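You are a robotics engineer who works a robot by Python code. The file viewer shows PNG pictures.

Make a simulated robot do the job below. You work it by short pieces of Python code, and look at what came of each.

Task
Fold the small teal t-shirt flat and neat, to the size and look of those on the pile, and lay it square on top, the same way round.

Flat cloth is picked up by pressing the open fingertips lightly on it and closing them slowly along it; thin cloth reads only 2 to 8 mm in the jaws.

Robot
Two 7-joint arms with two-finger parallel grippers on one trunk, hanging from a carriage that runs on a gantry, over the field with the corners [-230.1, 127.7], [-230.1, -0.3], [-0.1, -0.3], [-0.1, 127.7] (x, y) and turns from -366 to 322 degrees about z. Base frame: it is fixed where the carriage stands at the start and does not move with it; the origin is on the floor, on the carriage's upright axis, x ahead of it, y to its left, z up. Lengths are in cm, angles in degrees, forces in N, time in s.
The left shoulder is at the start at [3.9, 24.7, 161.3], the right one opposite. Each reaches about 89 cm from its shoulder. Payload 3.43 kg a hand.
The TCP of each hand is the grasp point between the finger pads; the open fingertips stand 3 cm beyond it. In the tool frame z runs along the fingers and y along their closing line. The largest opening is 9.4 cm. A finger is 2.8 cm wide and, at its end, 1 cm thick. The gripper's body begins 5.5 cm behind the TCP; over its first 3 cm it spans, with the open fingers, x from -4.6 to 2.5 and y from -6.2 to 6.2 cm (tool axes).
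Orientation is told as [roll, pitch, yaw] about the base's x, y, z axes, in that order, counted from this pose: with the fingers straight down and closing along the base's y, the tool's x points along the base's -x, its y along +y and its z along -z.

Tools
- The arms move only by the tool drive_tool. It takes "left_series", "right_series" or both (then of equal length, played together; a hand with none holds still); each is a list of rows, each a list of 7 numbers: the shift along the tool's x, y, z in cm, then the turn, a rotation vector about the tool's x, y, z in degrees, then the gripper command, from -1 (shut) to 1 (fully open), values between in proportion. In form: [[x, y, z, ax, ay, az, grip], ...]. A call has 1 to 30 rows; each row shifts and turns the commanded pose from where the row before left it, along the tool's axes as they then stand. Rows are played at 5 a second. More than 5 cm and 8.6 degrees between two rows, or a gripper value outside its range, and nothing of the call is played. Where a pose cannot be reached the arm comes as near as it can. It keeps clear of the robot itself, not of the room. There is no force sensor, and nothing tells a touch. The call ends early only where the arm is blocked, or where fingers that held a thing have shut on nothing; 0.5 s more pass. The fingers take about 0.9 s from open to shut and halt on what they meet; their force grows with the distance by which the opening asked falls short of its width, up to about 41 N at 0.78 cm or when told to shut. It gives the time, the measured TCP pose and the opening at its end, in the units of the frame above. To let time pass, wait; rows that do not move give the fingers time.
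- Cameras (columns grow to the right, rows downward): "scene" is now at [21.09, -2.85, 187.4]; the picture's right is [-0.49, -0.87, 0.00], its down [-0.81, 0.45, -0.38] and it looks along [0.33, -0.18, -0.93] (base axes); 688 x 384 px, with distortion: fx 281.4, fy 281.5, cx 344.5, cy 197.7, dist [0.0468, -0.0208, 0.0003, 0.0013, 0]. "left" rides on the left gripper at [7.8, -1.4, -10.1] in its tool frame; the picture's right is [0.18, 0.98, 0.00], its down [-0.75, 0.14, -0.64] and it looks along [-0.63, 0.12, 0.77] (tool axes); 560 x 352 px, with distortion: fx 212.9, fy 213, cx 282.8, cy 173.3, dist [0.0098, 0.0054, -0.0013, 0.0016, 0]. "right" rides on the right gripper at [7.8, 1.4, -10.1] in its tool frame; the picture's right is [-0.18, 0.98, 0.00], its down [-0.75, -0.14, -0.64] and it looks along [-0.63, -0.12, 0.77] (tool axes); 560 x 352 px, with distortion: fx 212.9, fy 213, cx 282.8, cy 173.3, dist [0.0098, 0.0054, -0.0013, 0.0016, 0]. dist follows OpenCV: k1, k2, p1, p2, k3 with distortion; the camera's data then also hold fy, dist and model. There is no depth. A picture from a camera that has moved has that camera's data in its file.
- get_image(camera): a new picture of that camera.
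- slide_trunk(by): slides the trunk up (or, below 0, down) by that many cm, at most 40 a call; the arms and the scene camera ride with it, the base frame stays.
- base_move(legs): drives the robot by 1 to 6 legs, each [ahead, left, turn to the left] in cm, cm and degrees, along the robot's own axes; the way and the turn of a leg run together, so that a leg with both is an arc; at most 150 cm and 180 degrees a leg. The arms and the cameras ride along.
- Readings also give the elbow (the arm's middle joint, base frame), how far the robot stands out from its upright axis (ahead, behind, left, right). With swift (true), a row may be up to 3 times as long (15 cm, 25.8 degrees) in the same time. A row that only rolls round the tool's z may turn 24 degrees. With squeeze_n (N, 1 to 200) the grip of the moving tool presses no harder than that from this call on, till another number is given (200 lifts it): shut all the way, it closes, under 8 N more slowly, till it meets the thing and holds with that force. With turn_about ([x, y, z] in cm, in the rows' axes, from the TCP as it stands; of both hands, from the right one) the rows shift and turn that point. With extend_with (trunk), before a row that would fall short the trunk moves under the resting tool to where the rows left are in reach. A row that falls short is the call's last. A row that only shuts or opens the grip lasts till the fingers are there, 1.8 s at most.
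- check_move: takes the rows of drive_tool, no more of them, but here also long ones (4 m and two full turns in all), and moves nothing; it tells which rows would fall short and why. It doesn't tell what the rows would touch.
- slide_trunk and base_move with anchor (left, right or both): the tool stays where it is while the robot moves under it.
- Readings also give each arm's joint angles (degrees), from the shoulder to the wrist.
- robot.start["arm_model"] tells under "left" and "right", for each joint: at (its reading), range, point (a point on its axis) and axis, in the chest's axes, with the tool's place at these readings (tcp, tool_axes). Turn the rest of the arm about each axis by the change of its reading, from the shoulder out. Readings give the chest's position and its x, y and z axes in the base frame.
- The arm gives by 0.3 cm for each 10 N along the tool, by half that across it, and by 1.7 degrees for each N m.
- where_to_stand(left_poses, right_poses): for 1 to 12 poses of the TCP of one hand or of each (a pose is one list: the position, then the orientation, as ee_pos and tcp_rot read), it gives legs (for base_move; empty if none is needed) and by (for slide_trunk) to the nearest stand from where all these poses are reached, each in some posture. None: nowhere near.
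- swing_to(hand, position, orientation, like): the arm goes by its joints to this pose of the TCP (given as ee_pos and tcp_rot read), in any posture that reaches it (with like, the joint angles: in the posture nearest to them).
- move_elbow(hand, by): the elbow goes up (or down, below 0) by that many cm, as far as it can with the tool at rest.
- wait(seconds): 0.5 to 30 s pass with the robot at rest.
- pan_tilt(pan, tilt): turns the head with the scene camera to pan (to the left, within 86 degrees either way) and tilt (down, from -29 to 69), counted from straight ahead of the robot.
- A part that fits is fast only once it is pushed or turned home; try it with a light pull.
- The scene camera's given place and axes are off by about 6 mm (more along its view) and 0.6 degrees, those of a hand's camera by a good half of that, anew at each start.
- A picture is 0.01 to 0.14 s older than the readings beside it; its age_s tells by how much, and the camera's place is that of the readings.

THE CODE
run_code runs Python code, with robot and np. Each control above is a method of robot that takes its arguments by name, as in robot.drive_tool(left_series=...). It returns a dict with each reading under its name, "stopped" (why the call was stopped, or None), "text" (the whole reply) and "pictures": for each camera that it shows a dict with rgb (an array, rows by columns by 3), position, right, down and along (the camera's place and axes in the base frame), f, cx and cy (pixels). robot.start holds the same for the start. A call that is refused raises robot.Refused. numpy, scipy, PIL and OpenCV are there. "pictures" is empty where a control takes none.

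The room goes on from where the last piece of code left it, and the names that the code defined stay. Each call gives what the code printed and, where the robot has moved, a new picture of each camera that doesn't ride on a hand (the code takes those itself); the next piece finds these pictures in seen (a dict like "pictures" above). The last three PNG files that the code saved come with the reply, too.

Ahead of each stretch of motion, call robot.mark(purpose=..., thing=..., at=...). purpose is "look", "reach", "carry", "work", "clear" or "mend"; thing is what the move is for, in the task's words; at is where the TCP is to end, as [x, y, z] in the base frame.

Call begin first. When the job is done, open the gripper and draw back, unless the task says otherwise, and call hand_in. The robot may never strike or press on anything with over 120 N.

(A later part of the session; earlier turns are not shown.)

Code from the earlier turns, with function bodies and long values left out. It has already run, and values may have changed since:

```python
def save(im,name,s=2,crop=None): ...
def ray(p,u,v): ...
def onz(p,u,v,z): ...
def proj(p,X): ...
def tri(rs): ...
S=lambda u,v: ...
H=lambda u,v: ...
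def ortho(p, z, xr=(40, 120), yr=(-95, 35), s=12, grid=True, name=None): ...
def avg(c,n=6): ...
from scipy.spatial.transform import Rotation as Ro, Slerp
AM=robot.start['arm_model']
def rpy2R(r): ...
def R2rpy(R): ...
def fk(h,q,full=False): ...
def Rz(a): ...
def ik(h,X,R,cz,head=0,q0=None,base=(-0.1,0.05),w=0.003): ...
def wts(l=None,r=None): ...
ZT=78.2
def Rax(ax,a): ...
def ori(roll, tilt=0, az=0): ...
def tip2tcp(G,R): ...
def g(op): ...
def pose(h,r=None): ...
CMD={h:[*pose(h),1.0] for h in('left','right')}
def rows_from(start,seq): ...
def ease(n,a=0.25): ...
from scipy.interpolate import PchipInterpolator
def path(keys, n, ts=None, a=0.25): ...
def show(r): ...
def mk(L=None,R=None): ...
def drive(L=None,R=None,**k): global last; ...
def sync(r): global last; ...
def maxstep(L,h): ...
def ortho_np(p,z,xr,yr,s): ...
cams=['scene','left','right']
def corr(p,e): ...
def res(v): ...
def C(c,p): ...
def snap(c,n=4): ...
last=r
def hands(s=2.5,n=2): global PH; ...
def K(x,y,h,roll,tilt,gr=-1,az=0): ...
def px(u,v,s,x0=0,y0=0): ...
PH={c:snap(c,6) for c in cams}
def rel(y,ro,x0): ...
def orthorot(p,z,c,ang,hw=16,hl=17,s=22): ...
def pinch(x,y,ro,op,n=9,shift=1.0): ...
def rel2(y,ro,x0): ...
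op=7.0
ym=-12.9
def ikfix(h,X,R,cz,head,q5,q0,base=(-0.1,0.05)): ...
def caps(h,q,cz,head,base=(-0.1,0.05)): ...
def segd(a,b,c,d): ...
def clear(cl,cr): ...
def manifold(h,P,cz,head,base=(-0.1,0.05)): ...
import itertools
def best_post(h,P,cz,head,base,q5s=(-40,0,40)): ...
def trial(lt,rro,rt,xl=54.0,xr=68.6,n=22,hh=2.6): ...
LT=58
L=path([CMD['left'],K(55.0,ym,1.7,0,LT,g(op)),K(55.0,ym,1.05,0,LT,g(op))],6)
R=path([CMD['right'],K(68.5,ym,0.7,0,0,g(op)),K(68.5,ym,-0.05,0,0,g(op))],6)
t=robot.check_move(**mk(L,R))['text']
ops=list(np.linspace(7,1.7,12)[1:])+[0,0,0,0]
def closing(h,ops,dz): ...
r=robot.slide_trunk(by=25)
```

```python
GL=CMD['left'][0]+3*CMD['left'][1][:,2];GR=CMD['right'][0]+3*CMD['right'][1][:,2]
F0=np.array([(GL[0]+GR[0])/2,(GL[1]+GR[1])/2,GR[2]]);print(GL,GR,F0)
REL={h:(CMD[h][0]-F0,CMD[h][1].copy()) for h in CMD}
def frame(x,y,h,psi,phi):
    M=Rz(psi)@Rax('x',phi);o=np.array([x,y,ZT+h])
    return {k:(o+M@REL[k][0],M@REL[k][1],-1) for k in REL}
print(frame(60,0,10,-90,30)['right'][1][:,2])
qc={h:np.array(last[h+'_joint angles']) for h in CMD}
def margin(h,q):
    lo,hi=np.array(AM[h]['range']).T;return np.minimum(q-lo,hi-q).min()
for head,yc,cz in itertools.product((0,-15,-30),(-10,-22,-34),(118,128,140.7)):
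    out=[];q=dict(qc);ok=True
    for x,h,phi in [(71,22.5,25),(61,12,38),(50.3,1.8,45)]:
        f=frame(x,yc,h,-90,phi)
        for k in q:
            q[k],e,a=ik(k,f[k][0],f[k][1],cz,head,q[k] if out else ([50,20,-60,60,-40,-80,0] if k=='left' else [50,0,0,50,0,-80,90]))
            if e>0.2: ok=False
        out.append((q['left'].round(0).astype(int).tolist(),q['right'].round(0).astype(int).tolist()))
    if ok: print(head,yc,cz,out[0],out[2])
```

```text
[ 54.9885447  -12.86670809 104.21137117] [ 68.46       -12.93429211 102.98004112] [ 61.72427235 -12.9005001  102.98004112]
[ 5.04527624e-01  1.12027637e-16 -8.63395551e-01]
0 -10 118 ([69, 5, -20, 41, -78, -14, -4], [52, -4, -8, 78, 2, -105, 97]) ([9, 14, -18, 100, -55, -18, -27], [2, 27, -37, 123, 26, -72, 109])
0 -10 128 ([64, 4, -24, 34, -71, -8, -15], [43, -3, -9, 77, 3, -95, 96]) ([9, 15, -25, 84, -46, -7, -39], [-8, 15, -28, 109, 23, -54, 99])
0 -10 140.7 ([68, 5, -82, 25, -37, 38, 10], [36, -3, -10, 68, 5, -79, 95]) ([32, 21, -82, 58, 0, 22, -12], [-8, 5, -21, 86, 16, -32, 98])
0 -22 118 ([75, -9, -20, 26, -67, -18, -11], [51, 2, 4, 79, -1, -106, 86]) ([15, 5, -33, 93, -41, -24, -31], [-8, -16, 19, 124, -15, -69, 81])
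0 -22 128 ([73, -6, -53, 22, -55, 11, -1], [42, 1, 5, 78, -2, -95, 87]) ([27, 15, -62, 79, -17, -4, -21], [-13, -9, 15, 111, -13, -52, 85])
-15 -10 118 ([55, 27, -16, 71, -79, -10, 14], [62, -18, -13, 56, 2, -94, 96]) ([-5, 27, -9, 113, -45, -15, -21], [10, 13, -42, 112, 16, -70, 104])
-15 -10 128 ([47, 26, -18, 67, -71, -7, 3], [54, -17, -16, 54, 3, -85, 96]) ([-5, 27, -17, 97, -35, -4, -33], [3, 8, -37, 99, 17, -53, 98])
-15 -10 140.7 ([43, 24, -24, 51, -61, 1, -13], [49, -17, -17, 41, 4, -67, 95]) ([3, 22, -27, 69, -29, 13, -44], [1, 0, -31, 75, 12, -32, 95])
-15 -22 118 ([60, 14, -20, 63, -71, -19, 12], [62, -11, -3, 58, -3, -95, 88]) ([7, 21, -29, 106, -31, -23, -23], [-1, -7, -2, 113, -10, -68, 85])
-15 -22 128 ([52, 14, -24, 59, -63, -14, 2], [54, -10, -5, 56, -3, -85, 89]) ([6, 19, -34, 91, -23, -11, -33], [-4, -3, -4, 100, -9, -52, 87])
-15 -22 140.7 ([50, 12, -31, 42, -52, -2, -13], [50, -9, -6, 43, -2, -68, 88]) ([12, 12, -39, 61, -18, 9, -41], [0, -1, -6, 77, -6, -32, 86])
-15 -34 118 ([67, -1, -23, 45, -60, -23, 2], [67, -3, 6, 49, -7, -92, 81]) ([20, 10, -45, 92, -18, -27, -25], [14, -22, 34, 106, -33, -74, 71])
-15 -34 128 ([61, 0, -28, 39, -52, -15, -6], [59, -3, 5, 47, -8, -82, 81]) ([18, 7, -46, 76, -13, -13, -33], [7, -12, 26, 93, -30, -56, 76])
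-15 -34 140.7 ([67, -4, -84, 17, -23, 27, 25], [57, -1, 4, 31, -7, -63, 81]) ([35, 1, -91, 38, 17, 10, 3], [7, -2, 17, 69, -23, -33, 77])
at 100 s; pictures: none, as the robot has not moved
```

```python
def fpath(keys,n,ts=None,a=0.2):
    keys=np.array(keys,float);ts=np.linspace(0,1,len(keys)) if ts is None else np.array(ts,float)/ts[-1]
    I=PchipInterpolator(ts,keys);fs=[frame(*I(min(t,1))) for t in ease(n,a)]
    return [f['left'] for f in fs],[f['right'] for f in fs]
f0=[F0[0],F0[1],F0[2]-ZT,0,0]
for yc,xs,ph in [(-10,70,25),(-6,70,25),(-10,69,35),(-6,70,40)]:
    La,Ra=fpath([f0,[64,(yc-12.9)/2,24.8,-50,8],[xs,yc,24.5,-90,ph]],16)
    Lb,Rb=fpath([[xs,yc,24.5,-90,ph],[61,yc,12,-90,40],[50.3,yc,1.8,-90,45]],12)
    print(yc,xs,ph,robot.check_move(**mk(La+Lb,Ra+Rb))['text'],'\n')
```

```text
-10 70 25 right hand would fall short: row 19 (row 19: the arm would meet the robot's body; short by 3.2 cm and 3.0 degrees; another posture of the arm reaches the last pose; with extend_with the robot looks for a place from which the rows are in reach) 

-6 70 25 right hand would fall short: row 18 (row 18: the arm would meet the robot's body; short by 0.9 cm and 1.0 degrees; another posture of the arm reaches the last pose; with extend_with the robot looks for a place from which the rows are in reach) 

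-10 69 35 right hand would fall short: row 14 (row 14: the arm would meet the robot's body; short by 0.3 cm and 6.0 degrees; another posture of the arm reaches the last pose; with extend_with the robot looks for a place from which the rows are in reach) 

-6 70 40 every row is in reach
at 100 s; pictures: scene
```

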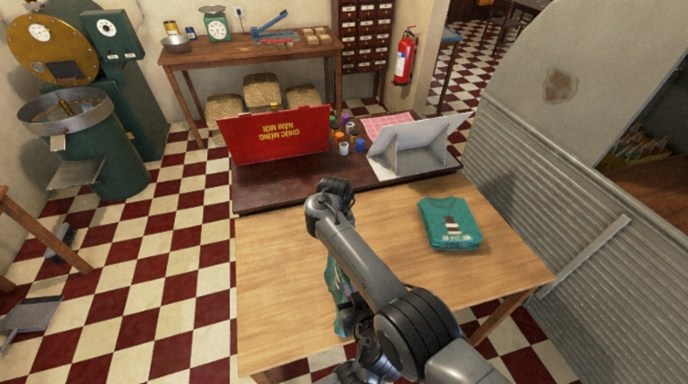

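```python
yc,xs,ph=-6,70,40
La,Ra=fpath([f0,[64,(yc-12.9)/2,24.8,-50,8],[xs,yc,24.5,-90,ph]],22)
Lb,Rb=fpath([[xs,yc,24.5,-90,ph],[61,yc,12,-90,40],[50.3,yc,1.8,-90,45]],8)
t=robot.check_move(**mk(La+Lb,Ra+Rb))['text'];print(t, maxstep(La,'left'),maxstep(Ra,'right'))
if 'every row' in t:
    robot.mark(purpose='work',thing='teal t-shirt: turn the half-folded packet, collar away',at=[float(v) for v in Ra[-1][0].round(1)])
    r=drive(La,Ra)
    hands(2,2)
    save(PH['scene']['rgb'],'s.png',5,(180,160,460,384))
```

```text
every row is in reach (np.float64(1.34), np.float64(5.88)) (np.float64(0.41), np.float64(5.88))
left [68.24, 3.18, 105.11] [57.8, -40.2, -135.5] gap 0.65 q [58.9, 22.2, -70.5, 53.9, -31.7, 22.7, -0.8] elb [32.2, 34.8, 124.8] err [ 0.04 -0.09  0.23]
right [67.96, -12.85, 105.15] [38.3, -0.5, -88.2] gap 0.68 q [27.4, -4.6, -16.2, 80.0, 19.5, -69.4, 85.0] elb [22.1, -21.0, 112.2] err [-0.07 -0.11  0.18]
chest [-0.1, 0.05, 140.7] [-0.18, 0.14, 0.1] t 106.5 stopped None
at 108 s; pictures: scene, l.png, r.png, s.png
```

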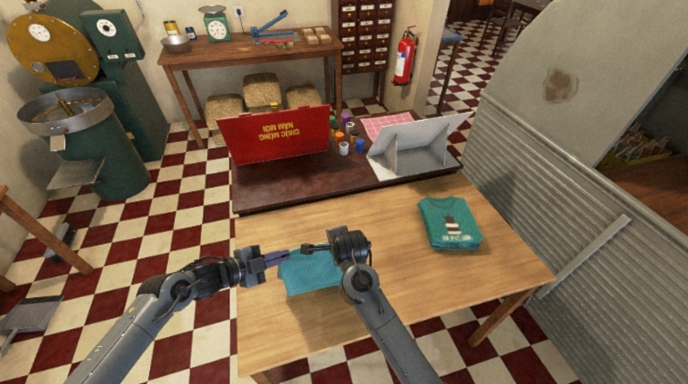

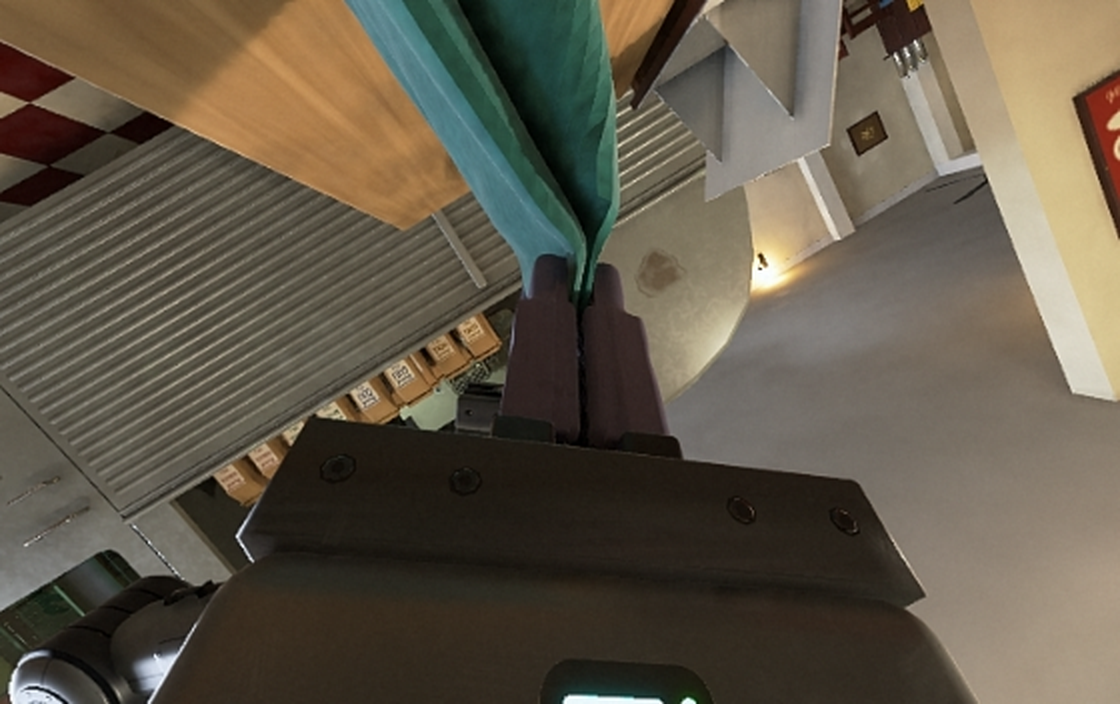

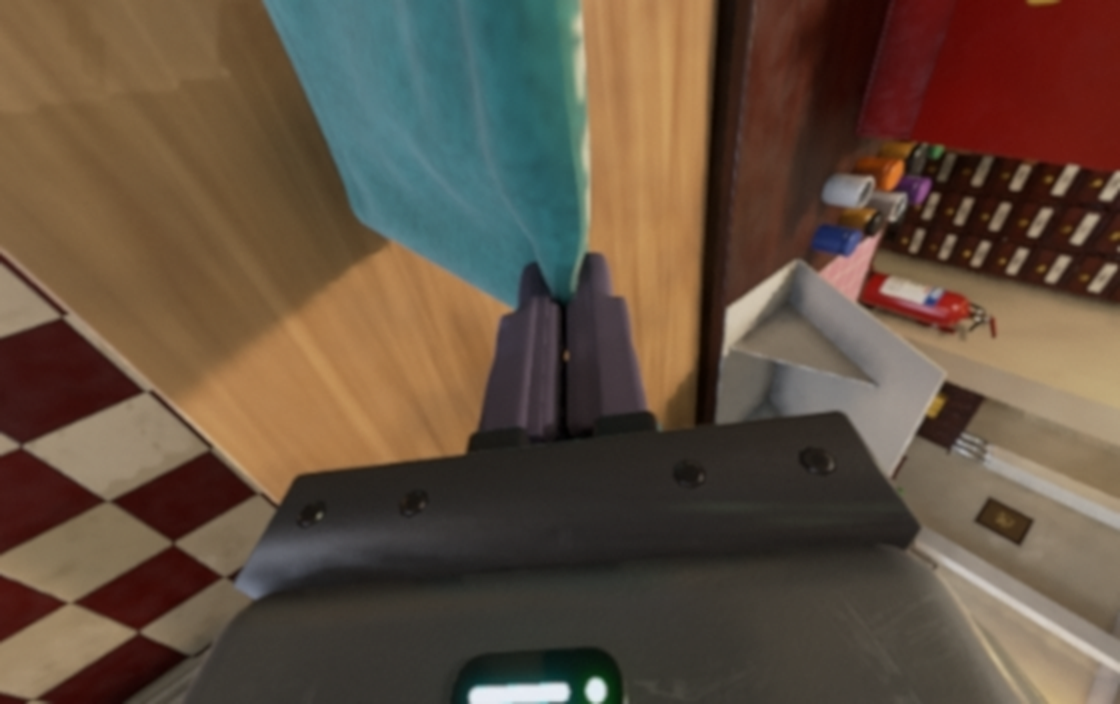

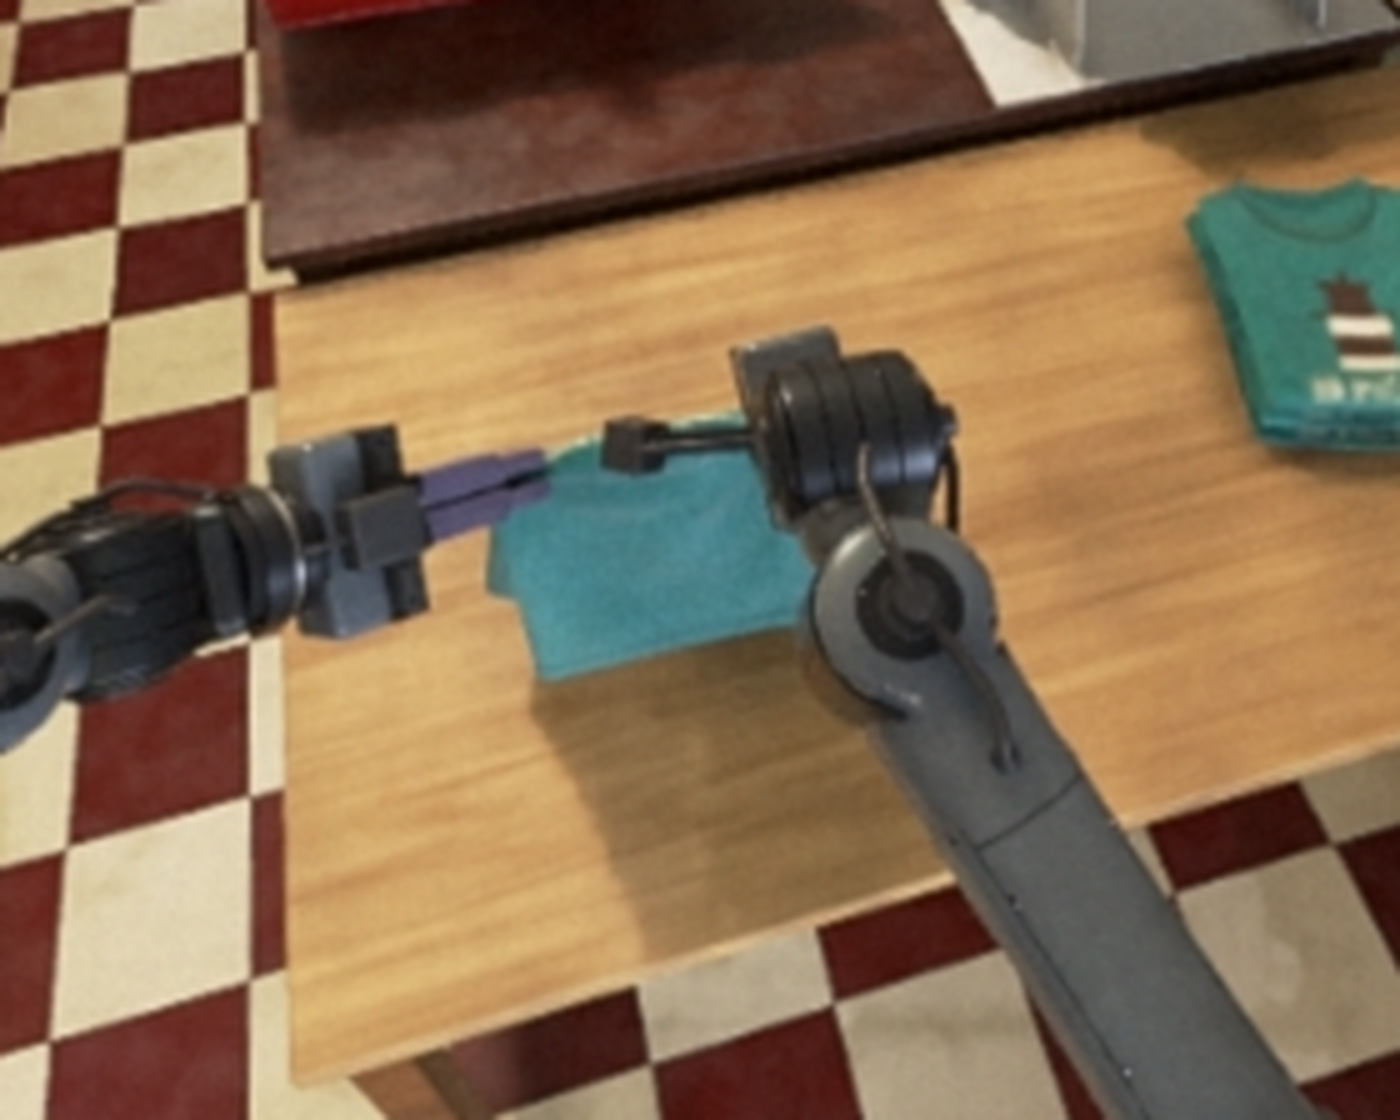

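```python
def ony(p,u,v,y):
    o,d=ray(p,u,v);return o+d*(y-o[1])/d[1]
def atdist(p,u,v,G,D):
    o,d=ray(p,u,v);b=d@(o-G);c=(o-G)@(o-G)-D*D;disc=b*b-c
    return o+d*(-b+np.sqrt(max(disc,0)))
print('hem L',atdist(PH['scene'],*px(540,680,5,180,160),np.array([70,3,102.7]),20.8))
print('hem R',atdist(PH['right'],*px(355,215,2),np.array([70,-15,102.7]),20.8))
print('shoulder L',atdist(PH['scene'],*px(487,593,5,180,160),np.array([70,3,102.7]),20.0))
Lb,Rb=fpath([[xs,yc,24.5,-90,ph],[69.6,yc,21.7,-90,41],[65.2,yc,18.6,-90,43],[57,yc,10,-90,45],[50.2,yc,1.9,-90,48]],26,ts=[0,2.8,8.2,20,30.6],a=0.15)
print(robot.check_move(**mk(Lb,Rb))['text'])
```

```text
hem L [68.25537085  3.72401991 81.98594525]
hem R [ 67.25441383 -13.79051493  82.11750981]
shoulder L [74.56726242  6.15227828 83.48533748]
every row is in reach
at 108 s; pictures: scene
```

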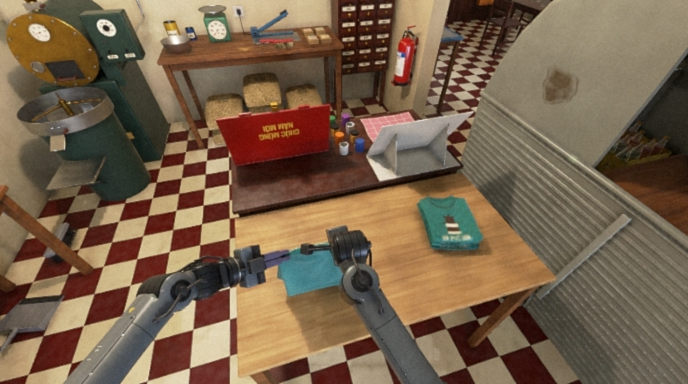

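```python
for x1 in (71.5,71,70.3):
    Lb,Rb=fpath([[xs,yc,24.5,-90,ph],[x1,yc,21.4,-90,43],[66.5,yc,19.4,-90,44],[62,yc,16.0,-90,45],[55,yc,8.3,-90,46],[49.4,yc,1.7,-90,48]],28,ts=[0,4,9.4,15,25.4,34],a=0.12)
    t=robot.check_move(**mk(Lb,Rb))['text'];print(x1,t)
    if 'every row' in t: break
if 'every row' in t:
    robot.mark(purpose='work',thing='teal t-shirt: lay the half fold, hem underneath',at=[float(v) for v in Rb[-1][0].round(1)])
    r=drive(Lb,Rb)
    hands(2,3)
    ortho(PH['scene'],79.5,(40,80),(-26,16),25,name='o1.png')
```

```text
71.5 every row is in reach
left [47.46, 3.34, 81.97] [64.5, -34.6, -139.8] gap 0.65 q [26.8, 25.7, -73.3, 60.8, -6.0, 24.6, -21.9] elb [19.0, 36.7, 112.7] err [0.15 0.07 0.16]
right [46.31, -13.6, 82.72] [46.3, -0.6, -88.3] gap 0.68 q [-11.6, 1.0, -20.7, 88.4, 18.8, -30.5, 90.7] elb [-0.1, -24.0, 106.9] err [-0.83 -0.86  0.85]
chest [-0.09, 0.06, 140.73] [-0.17, 0.14, 0.1] t 113.7 stopped None
at 114 s; pictures: scene, l.png, r.png, o1.png
```

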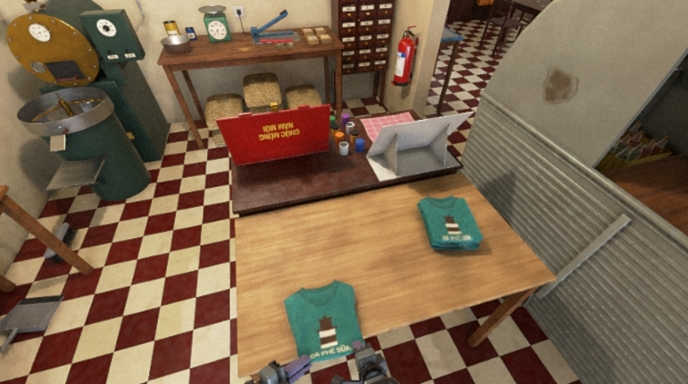

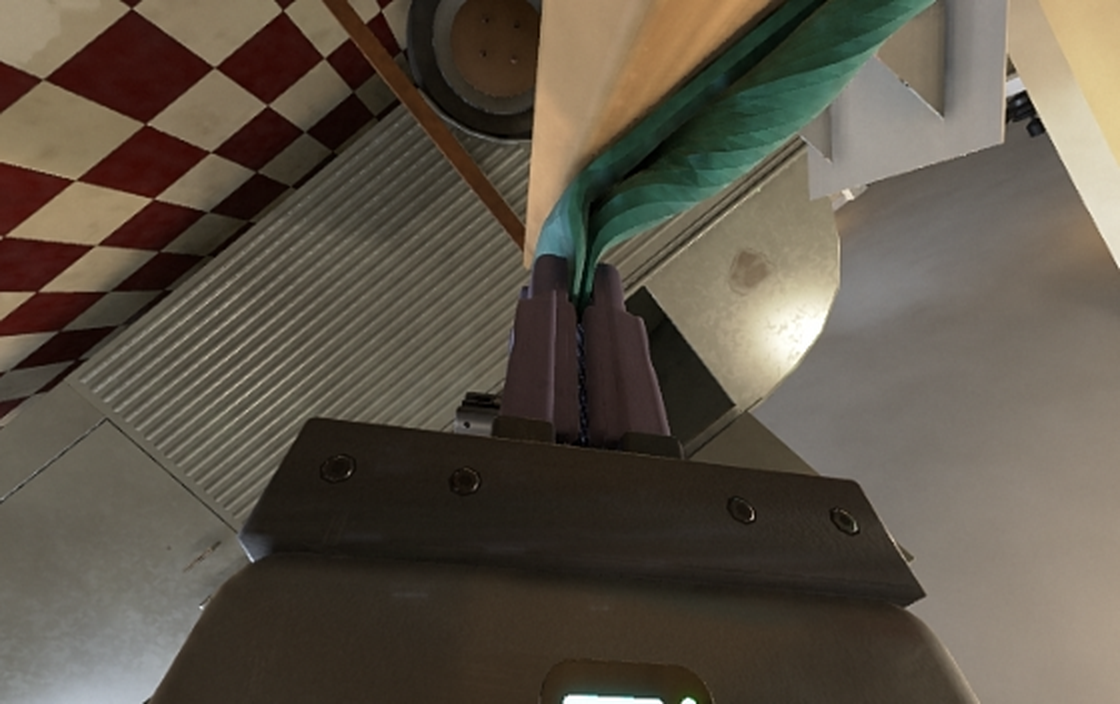

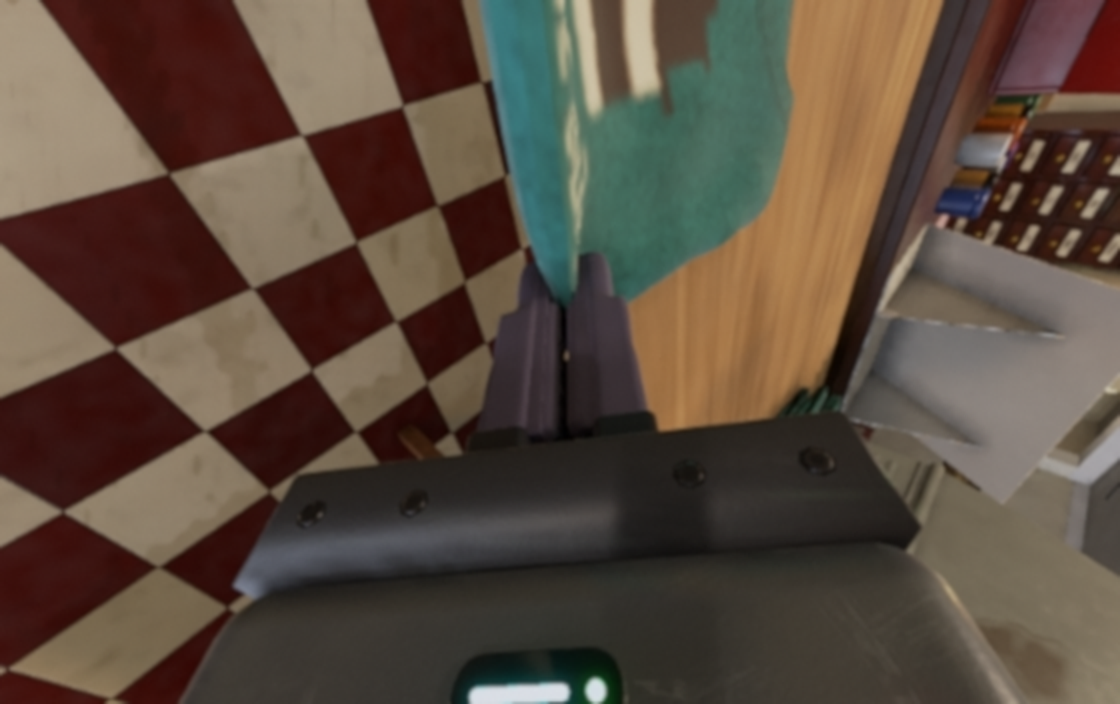

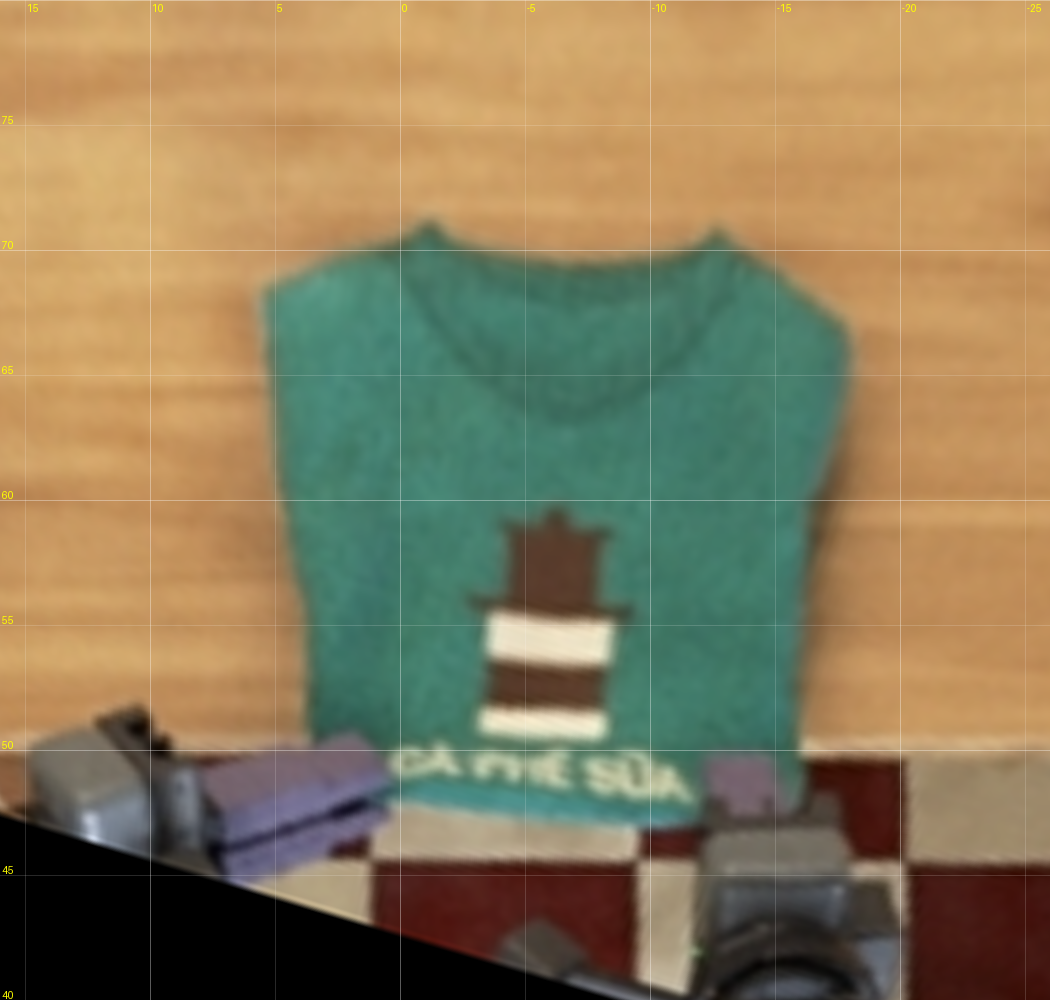

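```python
r=robot.get_image(camera='scene')
for h in CMD:
    X,Rm=pose(h,r);print(h,(X-CMD[h][0]).round(2),Ro.from_matrix(Rm@CMD[h][1].T).as_rotvec(degrees=True).round(2),'tip',(X+3*Rm[:,2]).round(2))
print(last['text'])
save(PH['left']['rgb'],'l.png',5,(240,0,500,180))
```

```text
Traceback (most recent call last):
  File "code50", line 4, in <module>
    X,Rm=pose(h,r);print(h,(X-CMD[h][0]).round(2),Ro.from_matrix(Rm@CMD[h][1].T).as_rotvec(degrees=True).round(2),'tip',(X+3*Rm[:,2]).round(2))
         ~~~~^^^^^
  File "code6", line 11, in pose
    r=r or last; return np.array(r[h+'_ee_pos'],float),rpy2R(r[h+'_tcp_rot'])
                                 ~^^^^^^^^^^^^^
KeyError: 'left_ee_pos'
at 114 s; pictures: none, as the robot has not moved
```

```python
def errs():
    for h in CMD:
        X,Rm=pose(h);print(h,(X-CMD[h][0]).round(2),Ro.from_matrix(Rm@CMD[h][1].T).as_rotvec(degrees=True).round(2),'tip',(X+3*Rm[:,2]).round(2))
errs();print(last['text'])
save(PH['left']['rgb'],'l.png',5,(240,0,500,180))
```

```text
left [0.15 0.07 0.16] [ 0.07  0.02 -0.2 ] tip [48.65  0.8  80.91]
right [-0.83 -0.86  0.85] [-0.63  1.99  1.69] tip [ 48.48 -13.56  80.65]
clock: 113.7
left_ee_pos: [47.46, 3.34, 81.97]
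left_tcp_rot: [64.5, -34.6, -139.8]
left_finger_gap: 0.65
left_joint angles: [26.8, 25.7, -73.3, 60.8, -6.0, 24.6, -21.9]
left_elbow: [19.0, 36.7, 112.7]
right_ee_pos: [46.31, -13.6, 82.72]
right_tcp_rot: [46.3, -0.6, -88.3]
right_finger_gap: 0.68
right_joint angles: [-11.6, 1.0, -20.7, 88.4, 18.8, -30.5, 90.7]
right_elbow: [-0.1, -24.0, 106.9]
left joints allow a turn about the tool's z of: [200.0, -270.0]
right joints allow a turn about the tool's z of: [30.0, -360.0]
trunk travel left (down, up): [-56.0, 22.1]
robot x, y, heading: [-0.17, 0.14, 0.1]
stands out: [50.0, 9.0, 45.0, 31.0]
chest position: [-0.09, 0.06, 140.73]
chest axes: [[1.0, 0.0, 0.0], [0.0, 1.0, 0.0], [0.0, 0.0, 1.0]]
head pan, tilt: [-16.1, 46.0]
at 114 s; pictures: l.png
```

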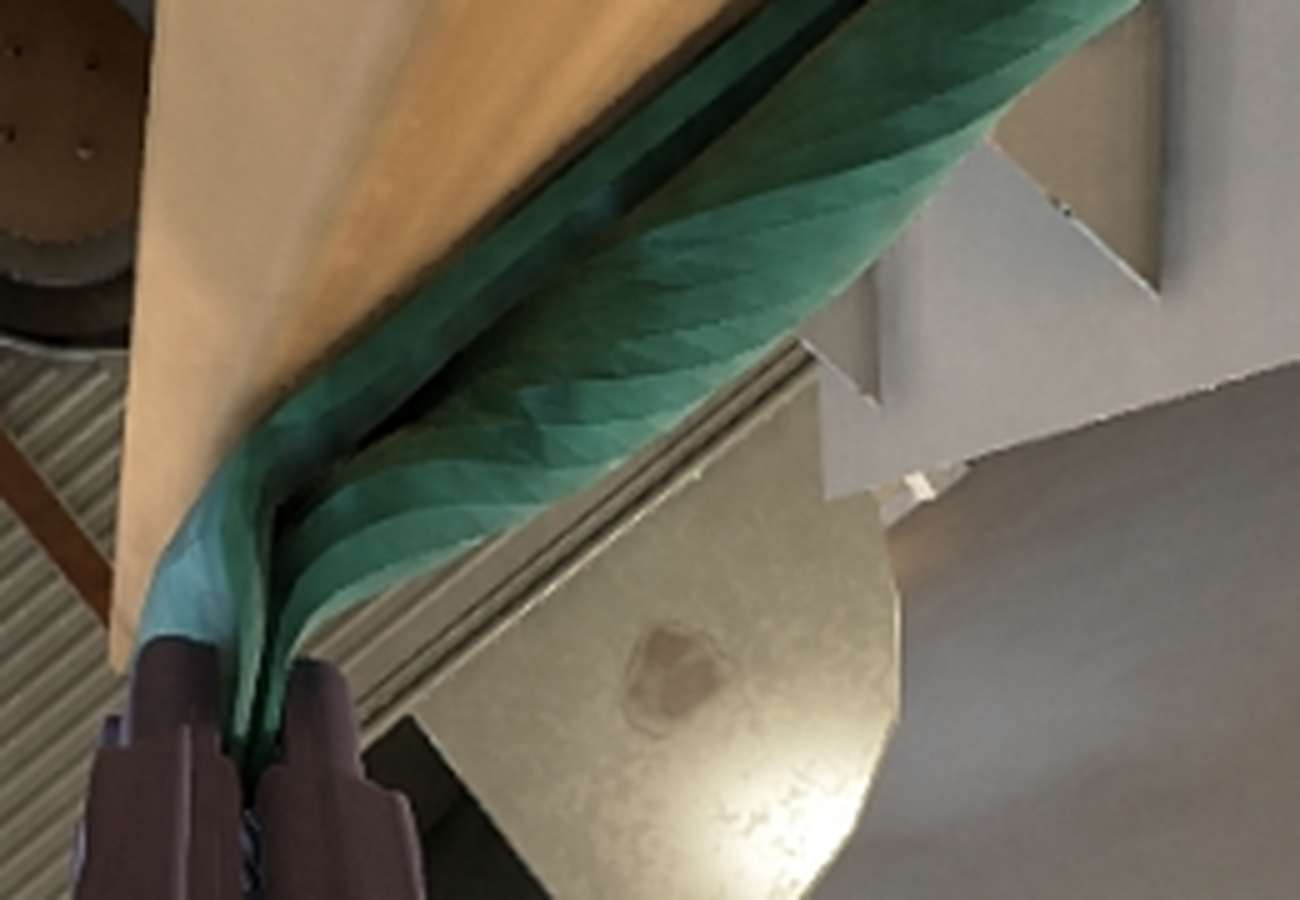

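```python
sync(last)
def back(h,ds,ops,up):
    X,Rm,_=CMD[h];return [(X-d*Rm[:,2]+np.array([0,0,u]),Rm,g(o)) for d,o,u in zip(ds,ops,up)]
ds=[0.02,0.05,0.1,0.6,1.6,2.8,4.0];ops=[3,3,3,3,3.5,4,4.5];up=[0,0,0,0,0.1,0.5,1.5]
L=back('left',ds,ops,up);R=back('right',ds,ops,up)
L+=path([L[-1],K(54,8,12,-90,25,g(4.5),-60),K(62,9.5,19.5,-90,6,g(4.5))],16)
R+=path([R[-1],K(53,-18,13,-90,35,g(4.5)),K(62,-21.5,19.5,-90,6,g(4.5))],16)
t=robot.check_move(**mk(L,R))['text'];print(t,maxstep(L,'left'),maxstep(R,'right'))
```

```text
every row is in reach (np.float64(1.81), np.float64(7.9)) (np.float64(2.07), np.float64(4.48))
at 114 s; pictures: scene
```

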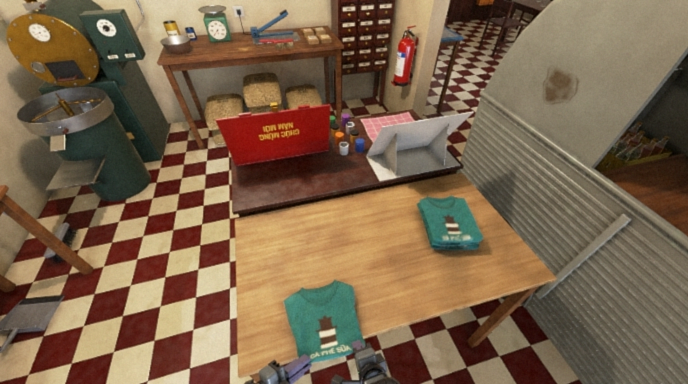

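```python
robot.mark(purpose='clear',thing='teal t-shirt',at=[float(v) for v in R[6][0].round(1)])
r=drive(L[:7],R[:7])
r=robot.pan_tilt(pan=-8,tilt=62);last=r
hands(2.5,3)
ortho(PH['scene'],80,(40,80),(-26,16),25,name='o1.png')
```

```text
left [45.85, 6.72, 84.97] [64.4, -34.7, -139.7] gap 4.45 q [26.0, 35.1, -74.2, 73.2, -4.6, 21.6, -19.0] elb [17.6, 41.7, 114.7] err [-0.03 -0.01  0.08]
right [43.41, -13.71, 87.03] [46.3, -0.6, -88.2] gap 4.48 q [-17.8, 2.2, -22.0, 100.7, 22.4, -35.8, 86.7] elb [-3.7, -24.7, 107.6] err [-0.01 -0.05  0.05]
chest [-0.09, 0.05, 140.75] [-0.17, 0.14, 0.1] t 116.1 stopped None
at 118 s; pictures: scene, l.png, r.png, o1.png
```

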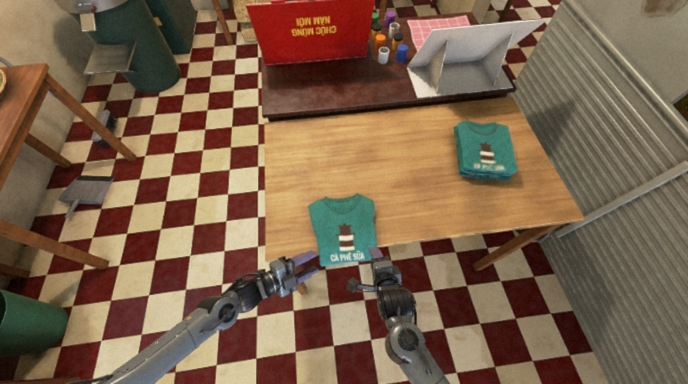

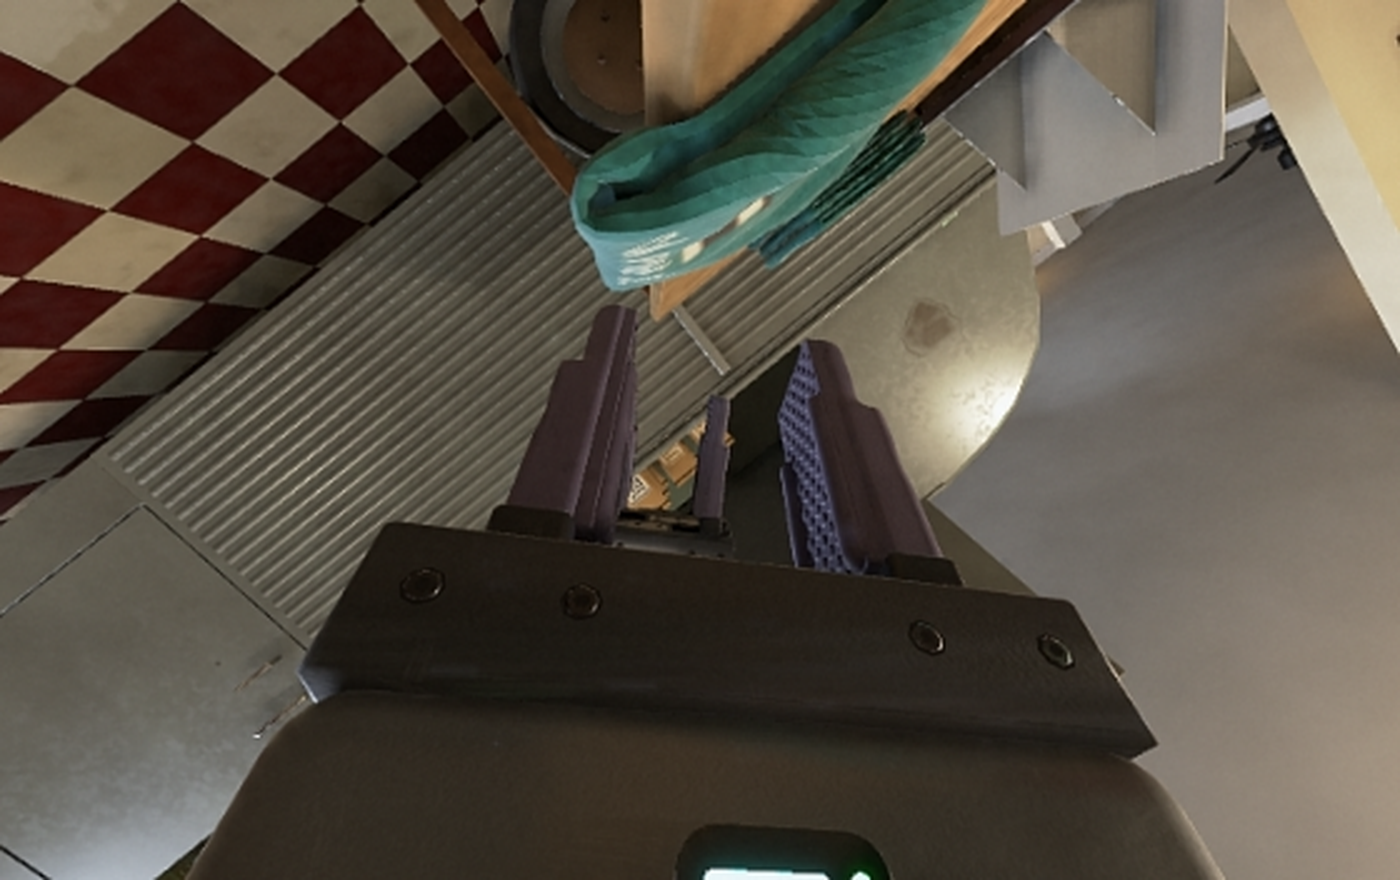

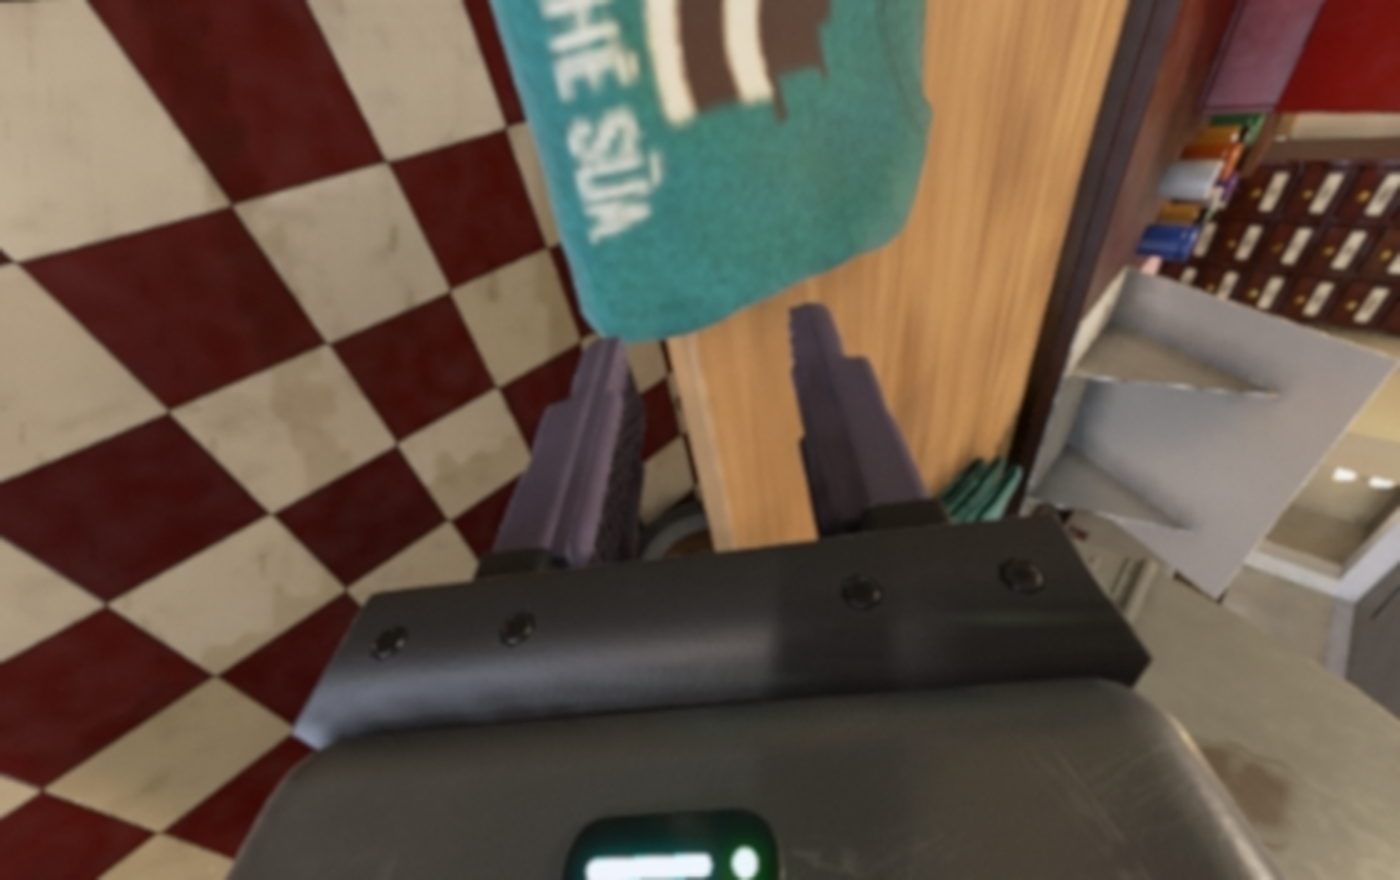

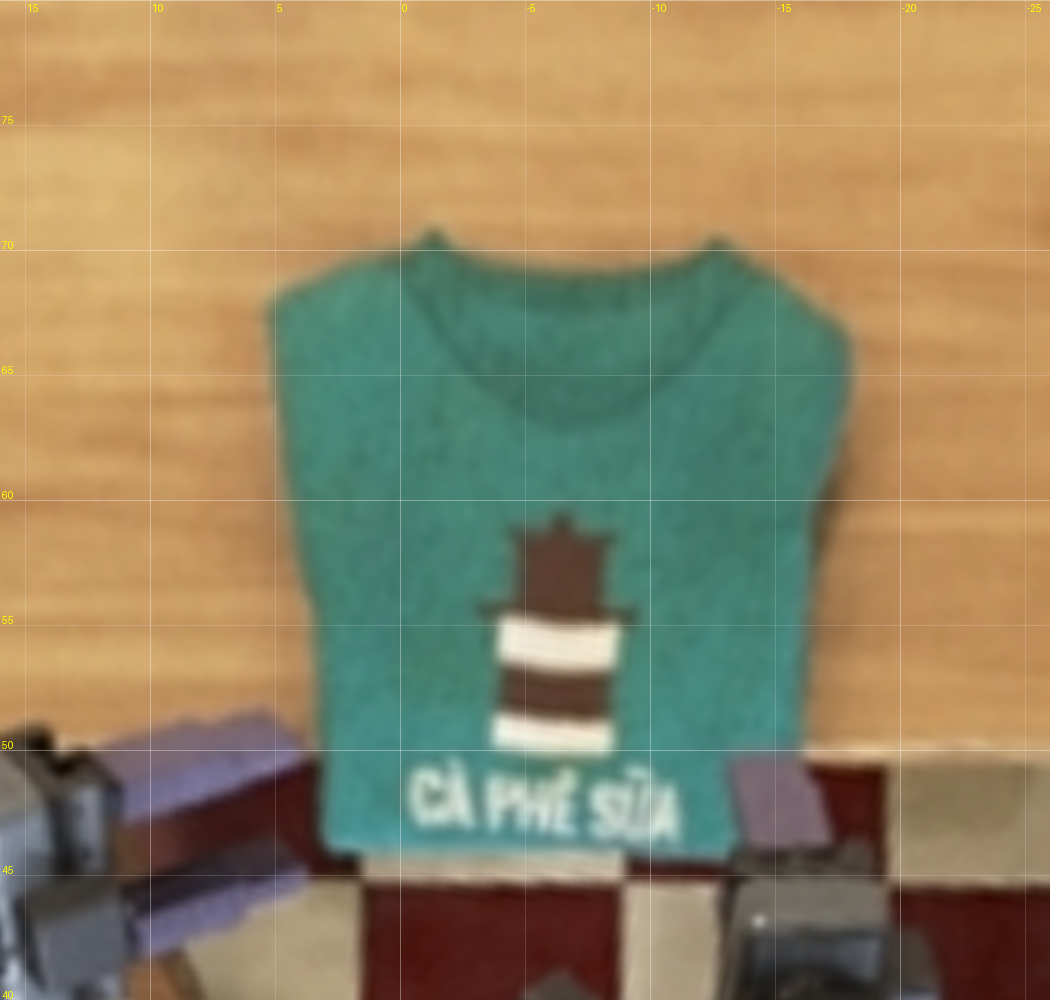

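```python
robot.mark(purpose='mend',thing='teal t-shirt: spread shoulders',at=[64.3,8,82.3])
t=robot.check_move(**mk(L[7:],R[7:]))['text'];print(t)
if 'every row' in t:
    r=drive(L[7:],R[7:])
    P8={c:snap(c,4) for c in cams}
    r=robot.slide_trunk(by=-15);sync(r);show(r)
    hands(2.5,4)
    save(P8['left']['rgb'],'l8.png',2.5)
```

```text
every row is in reach
left [61.57, 9.5, 100.73] [6.4, 0.0, -90.2] gap 4.45 q [69.9, 8.6, -73.0, 46.8, -79.8, -27.2, 31.5] elb [36.1, 26.8, 129.9] err [-0.12  0.    0.05]
right [61.73, -21.6, 100.8] [5.9, 0.1, -89.9] gap 4.48 q [31.6, -0.8, -6.7, 73.2, 14.9, -99.1, 81.6] elb [24.3, -23.7, 113.5] err [ 0.04 -0.1   0.12]
chest [-0.09, 0.05, 140.74] [-0.18, 0.14, 0.1] t 121.3 stopped None
left [61.66, 9.46, 85.88] [6.3, 0.1, -90.2] gap 4.45 q [70.4, 8.4, -73.8, 46.5, -79.8, -26.4, 31.9] elb [36.2, 26.7, 115.2] err [0. 0. 0.]
right [61.78, -21.6, 85.84] [6.0, 0.1, -89.9] gap 4.48 q [31.6, -0.8, -6.4, 73.3, 13.8, -99.1, 82.4] elb [24.3, -23.7, 98.5] err [0. 0. 0.]
chest [-0.07, 0.06, 125.72] [-0.17, 0.14, 0.1] t 123.7 stopped None
at 124 s; pictures: scene, l.png, r.png, l8.png
```

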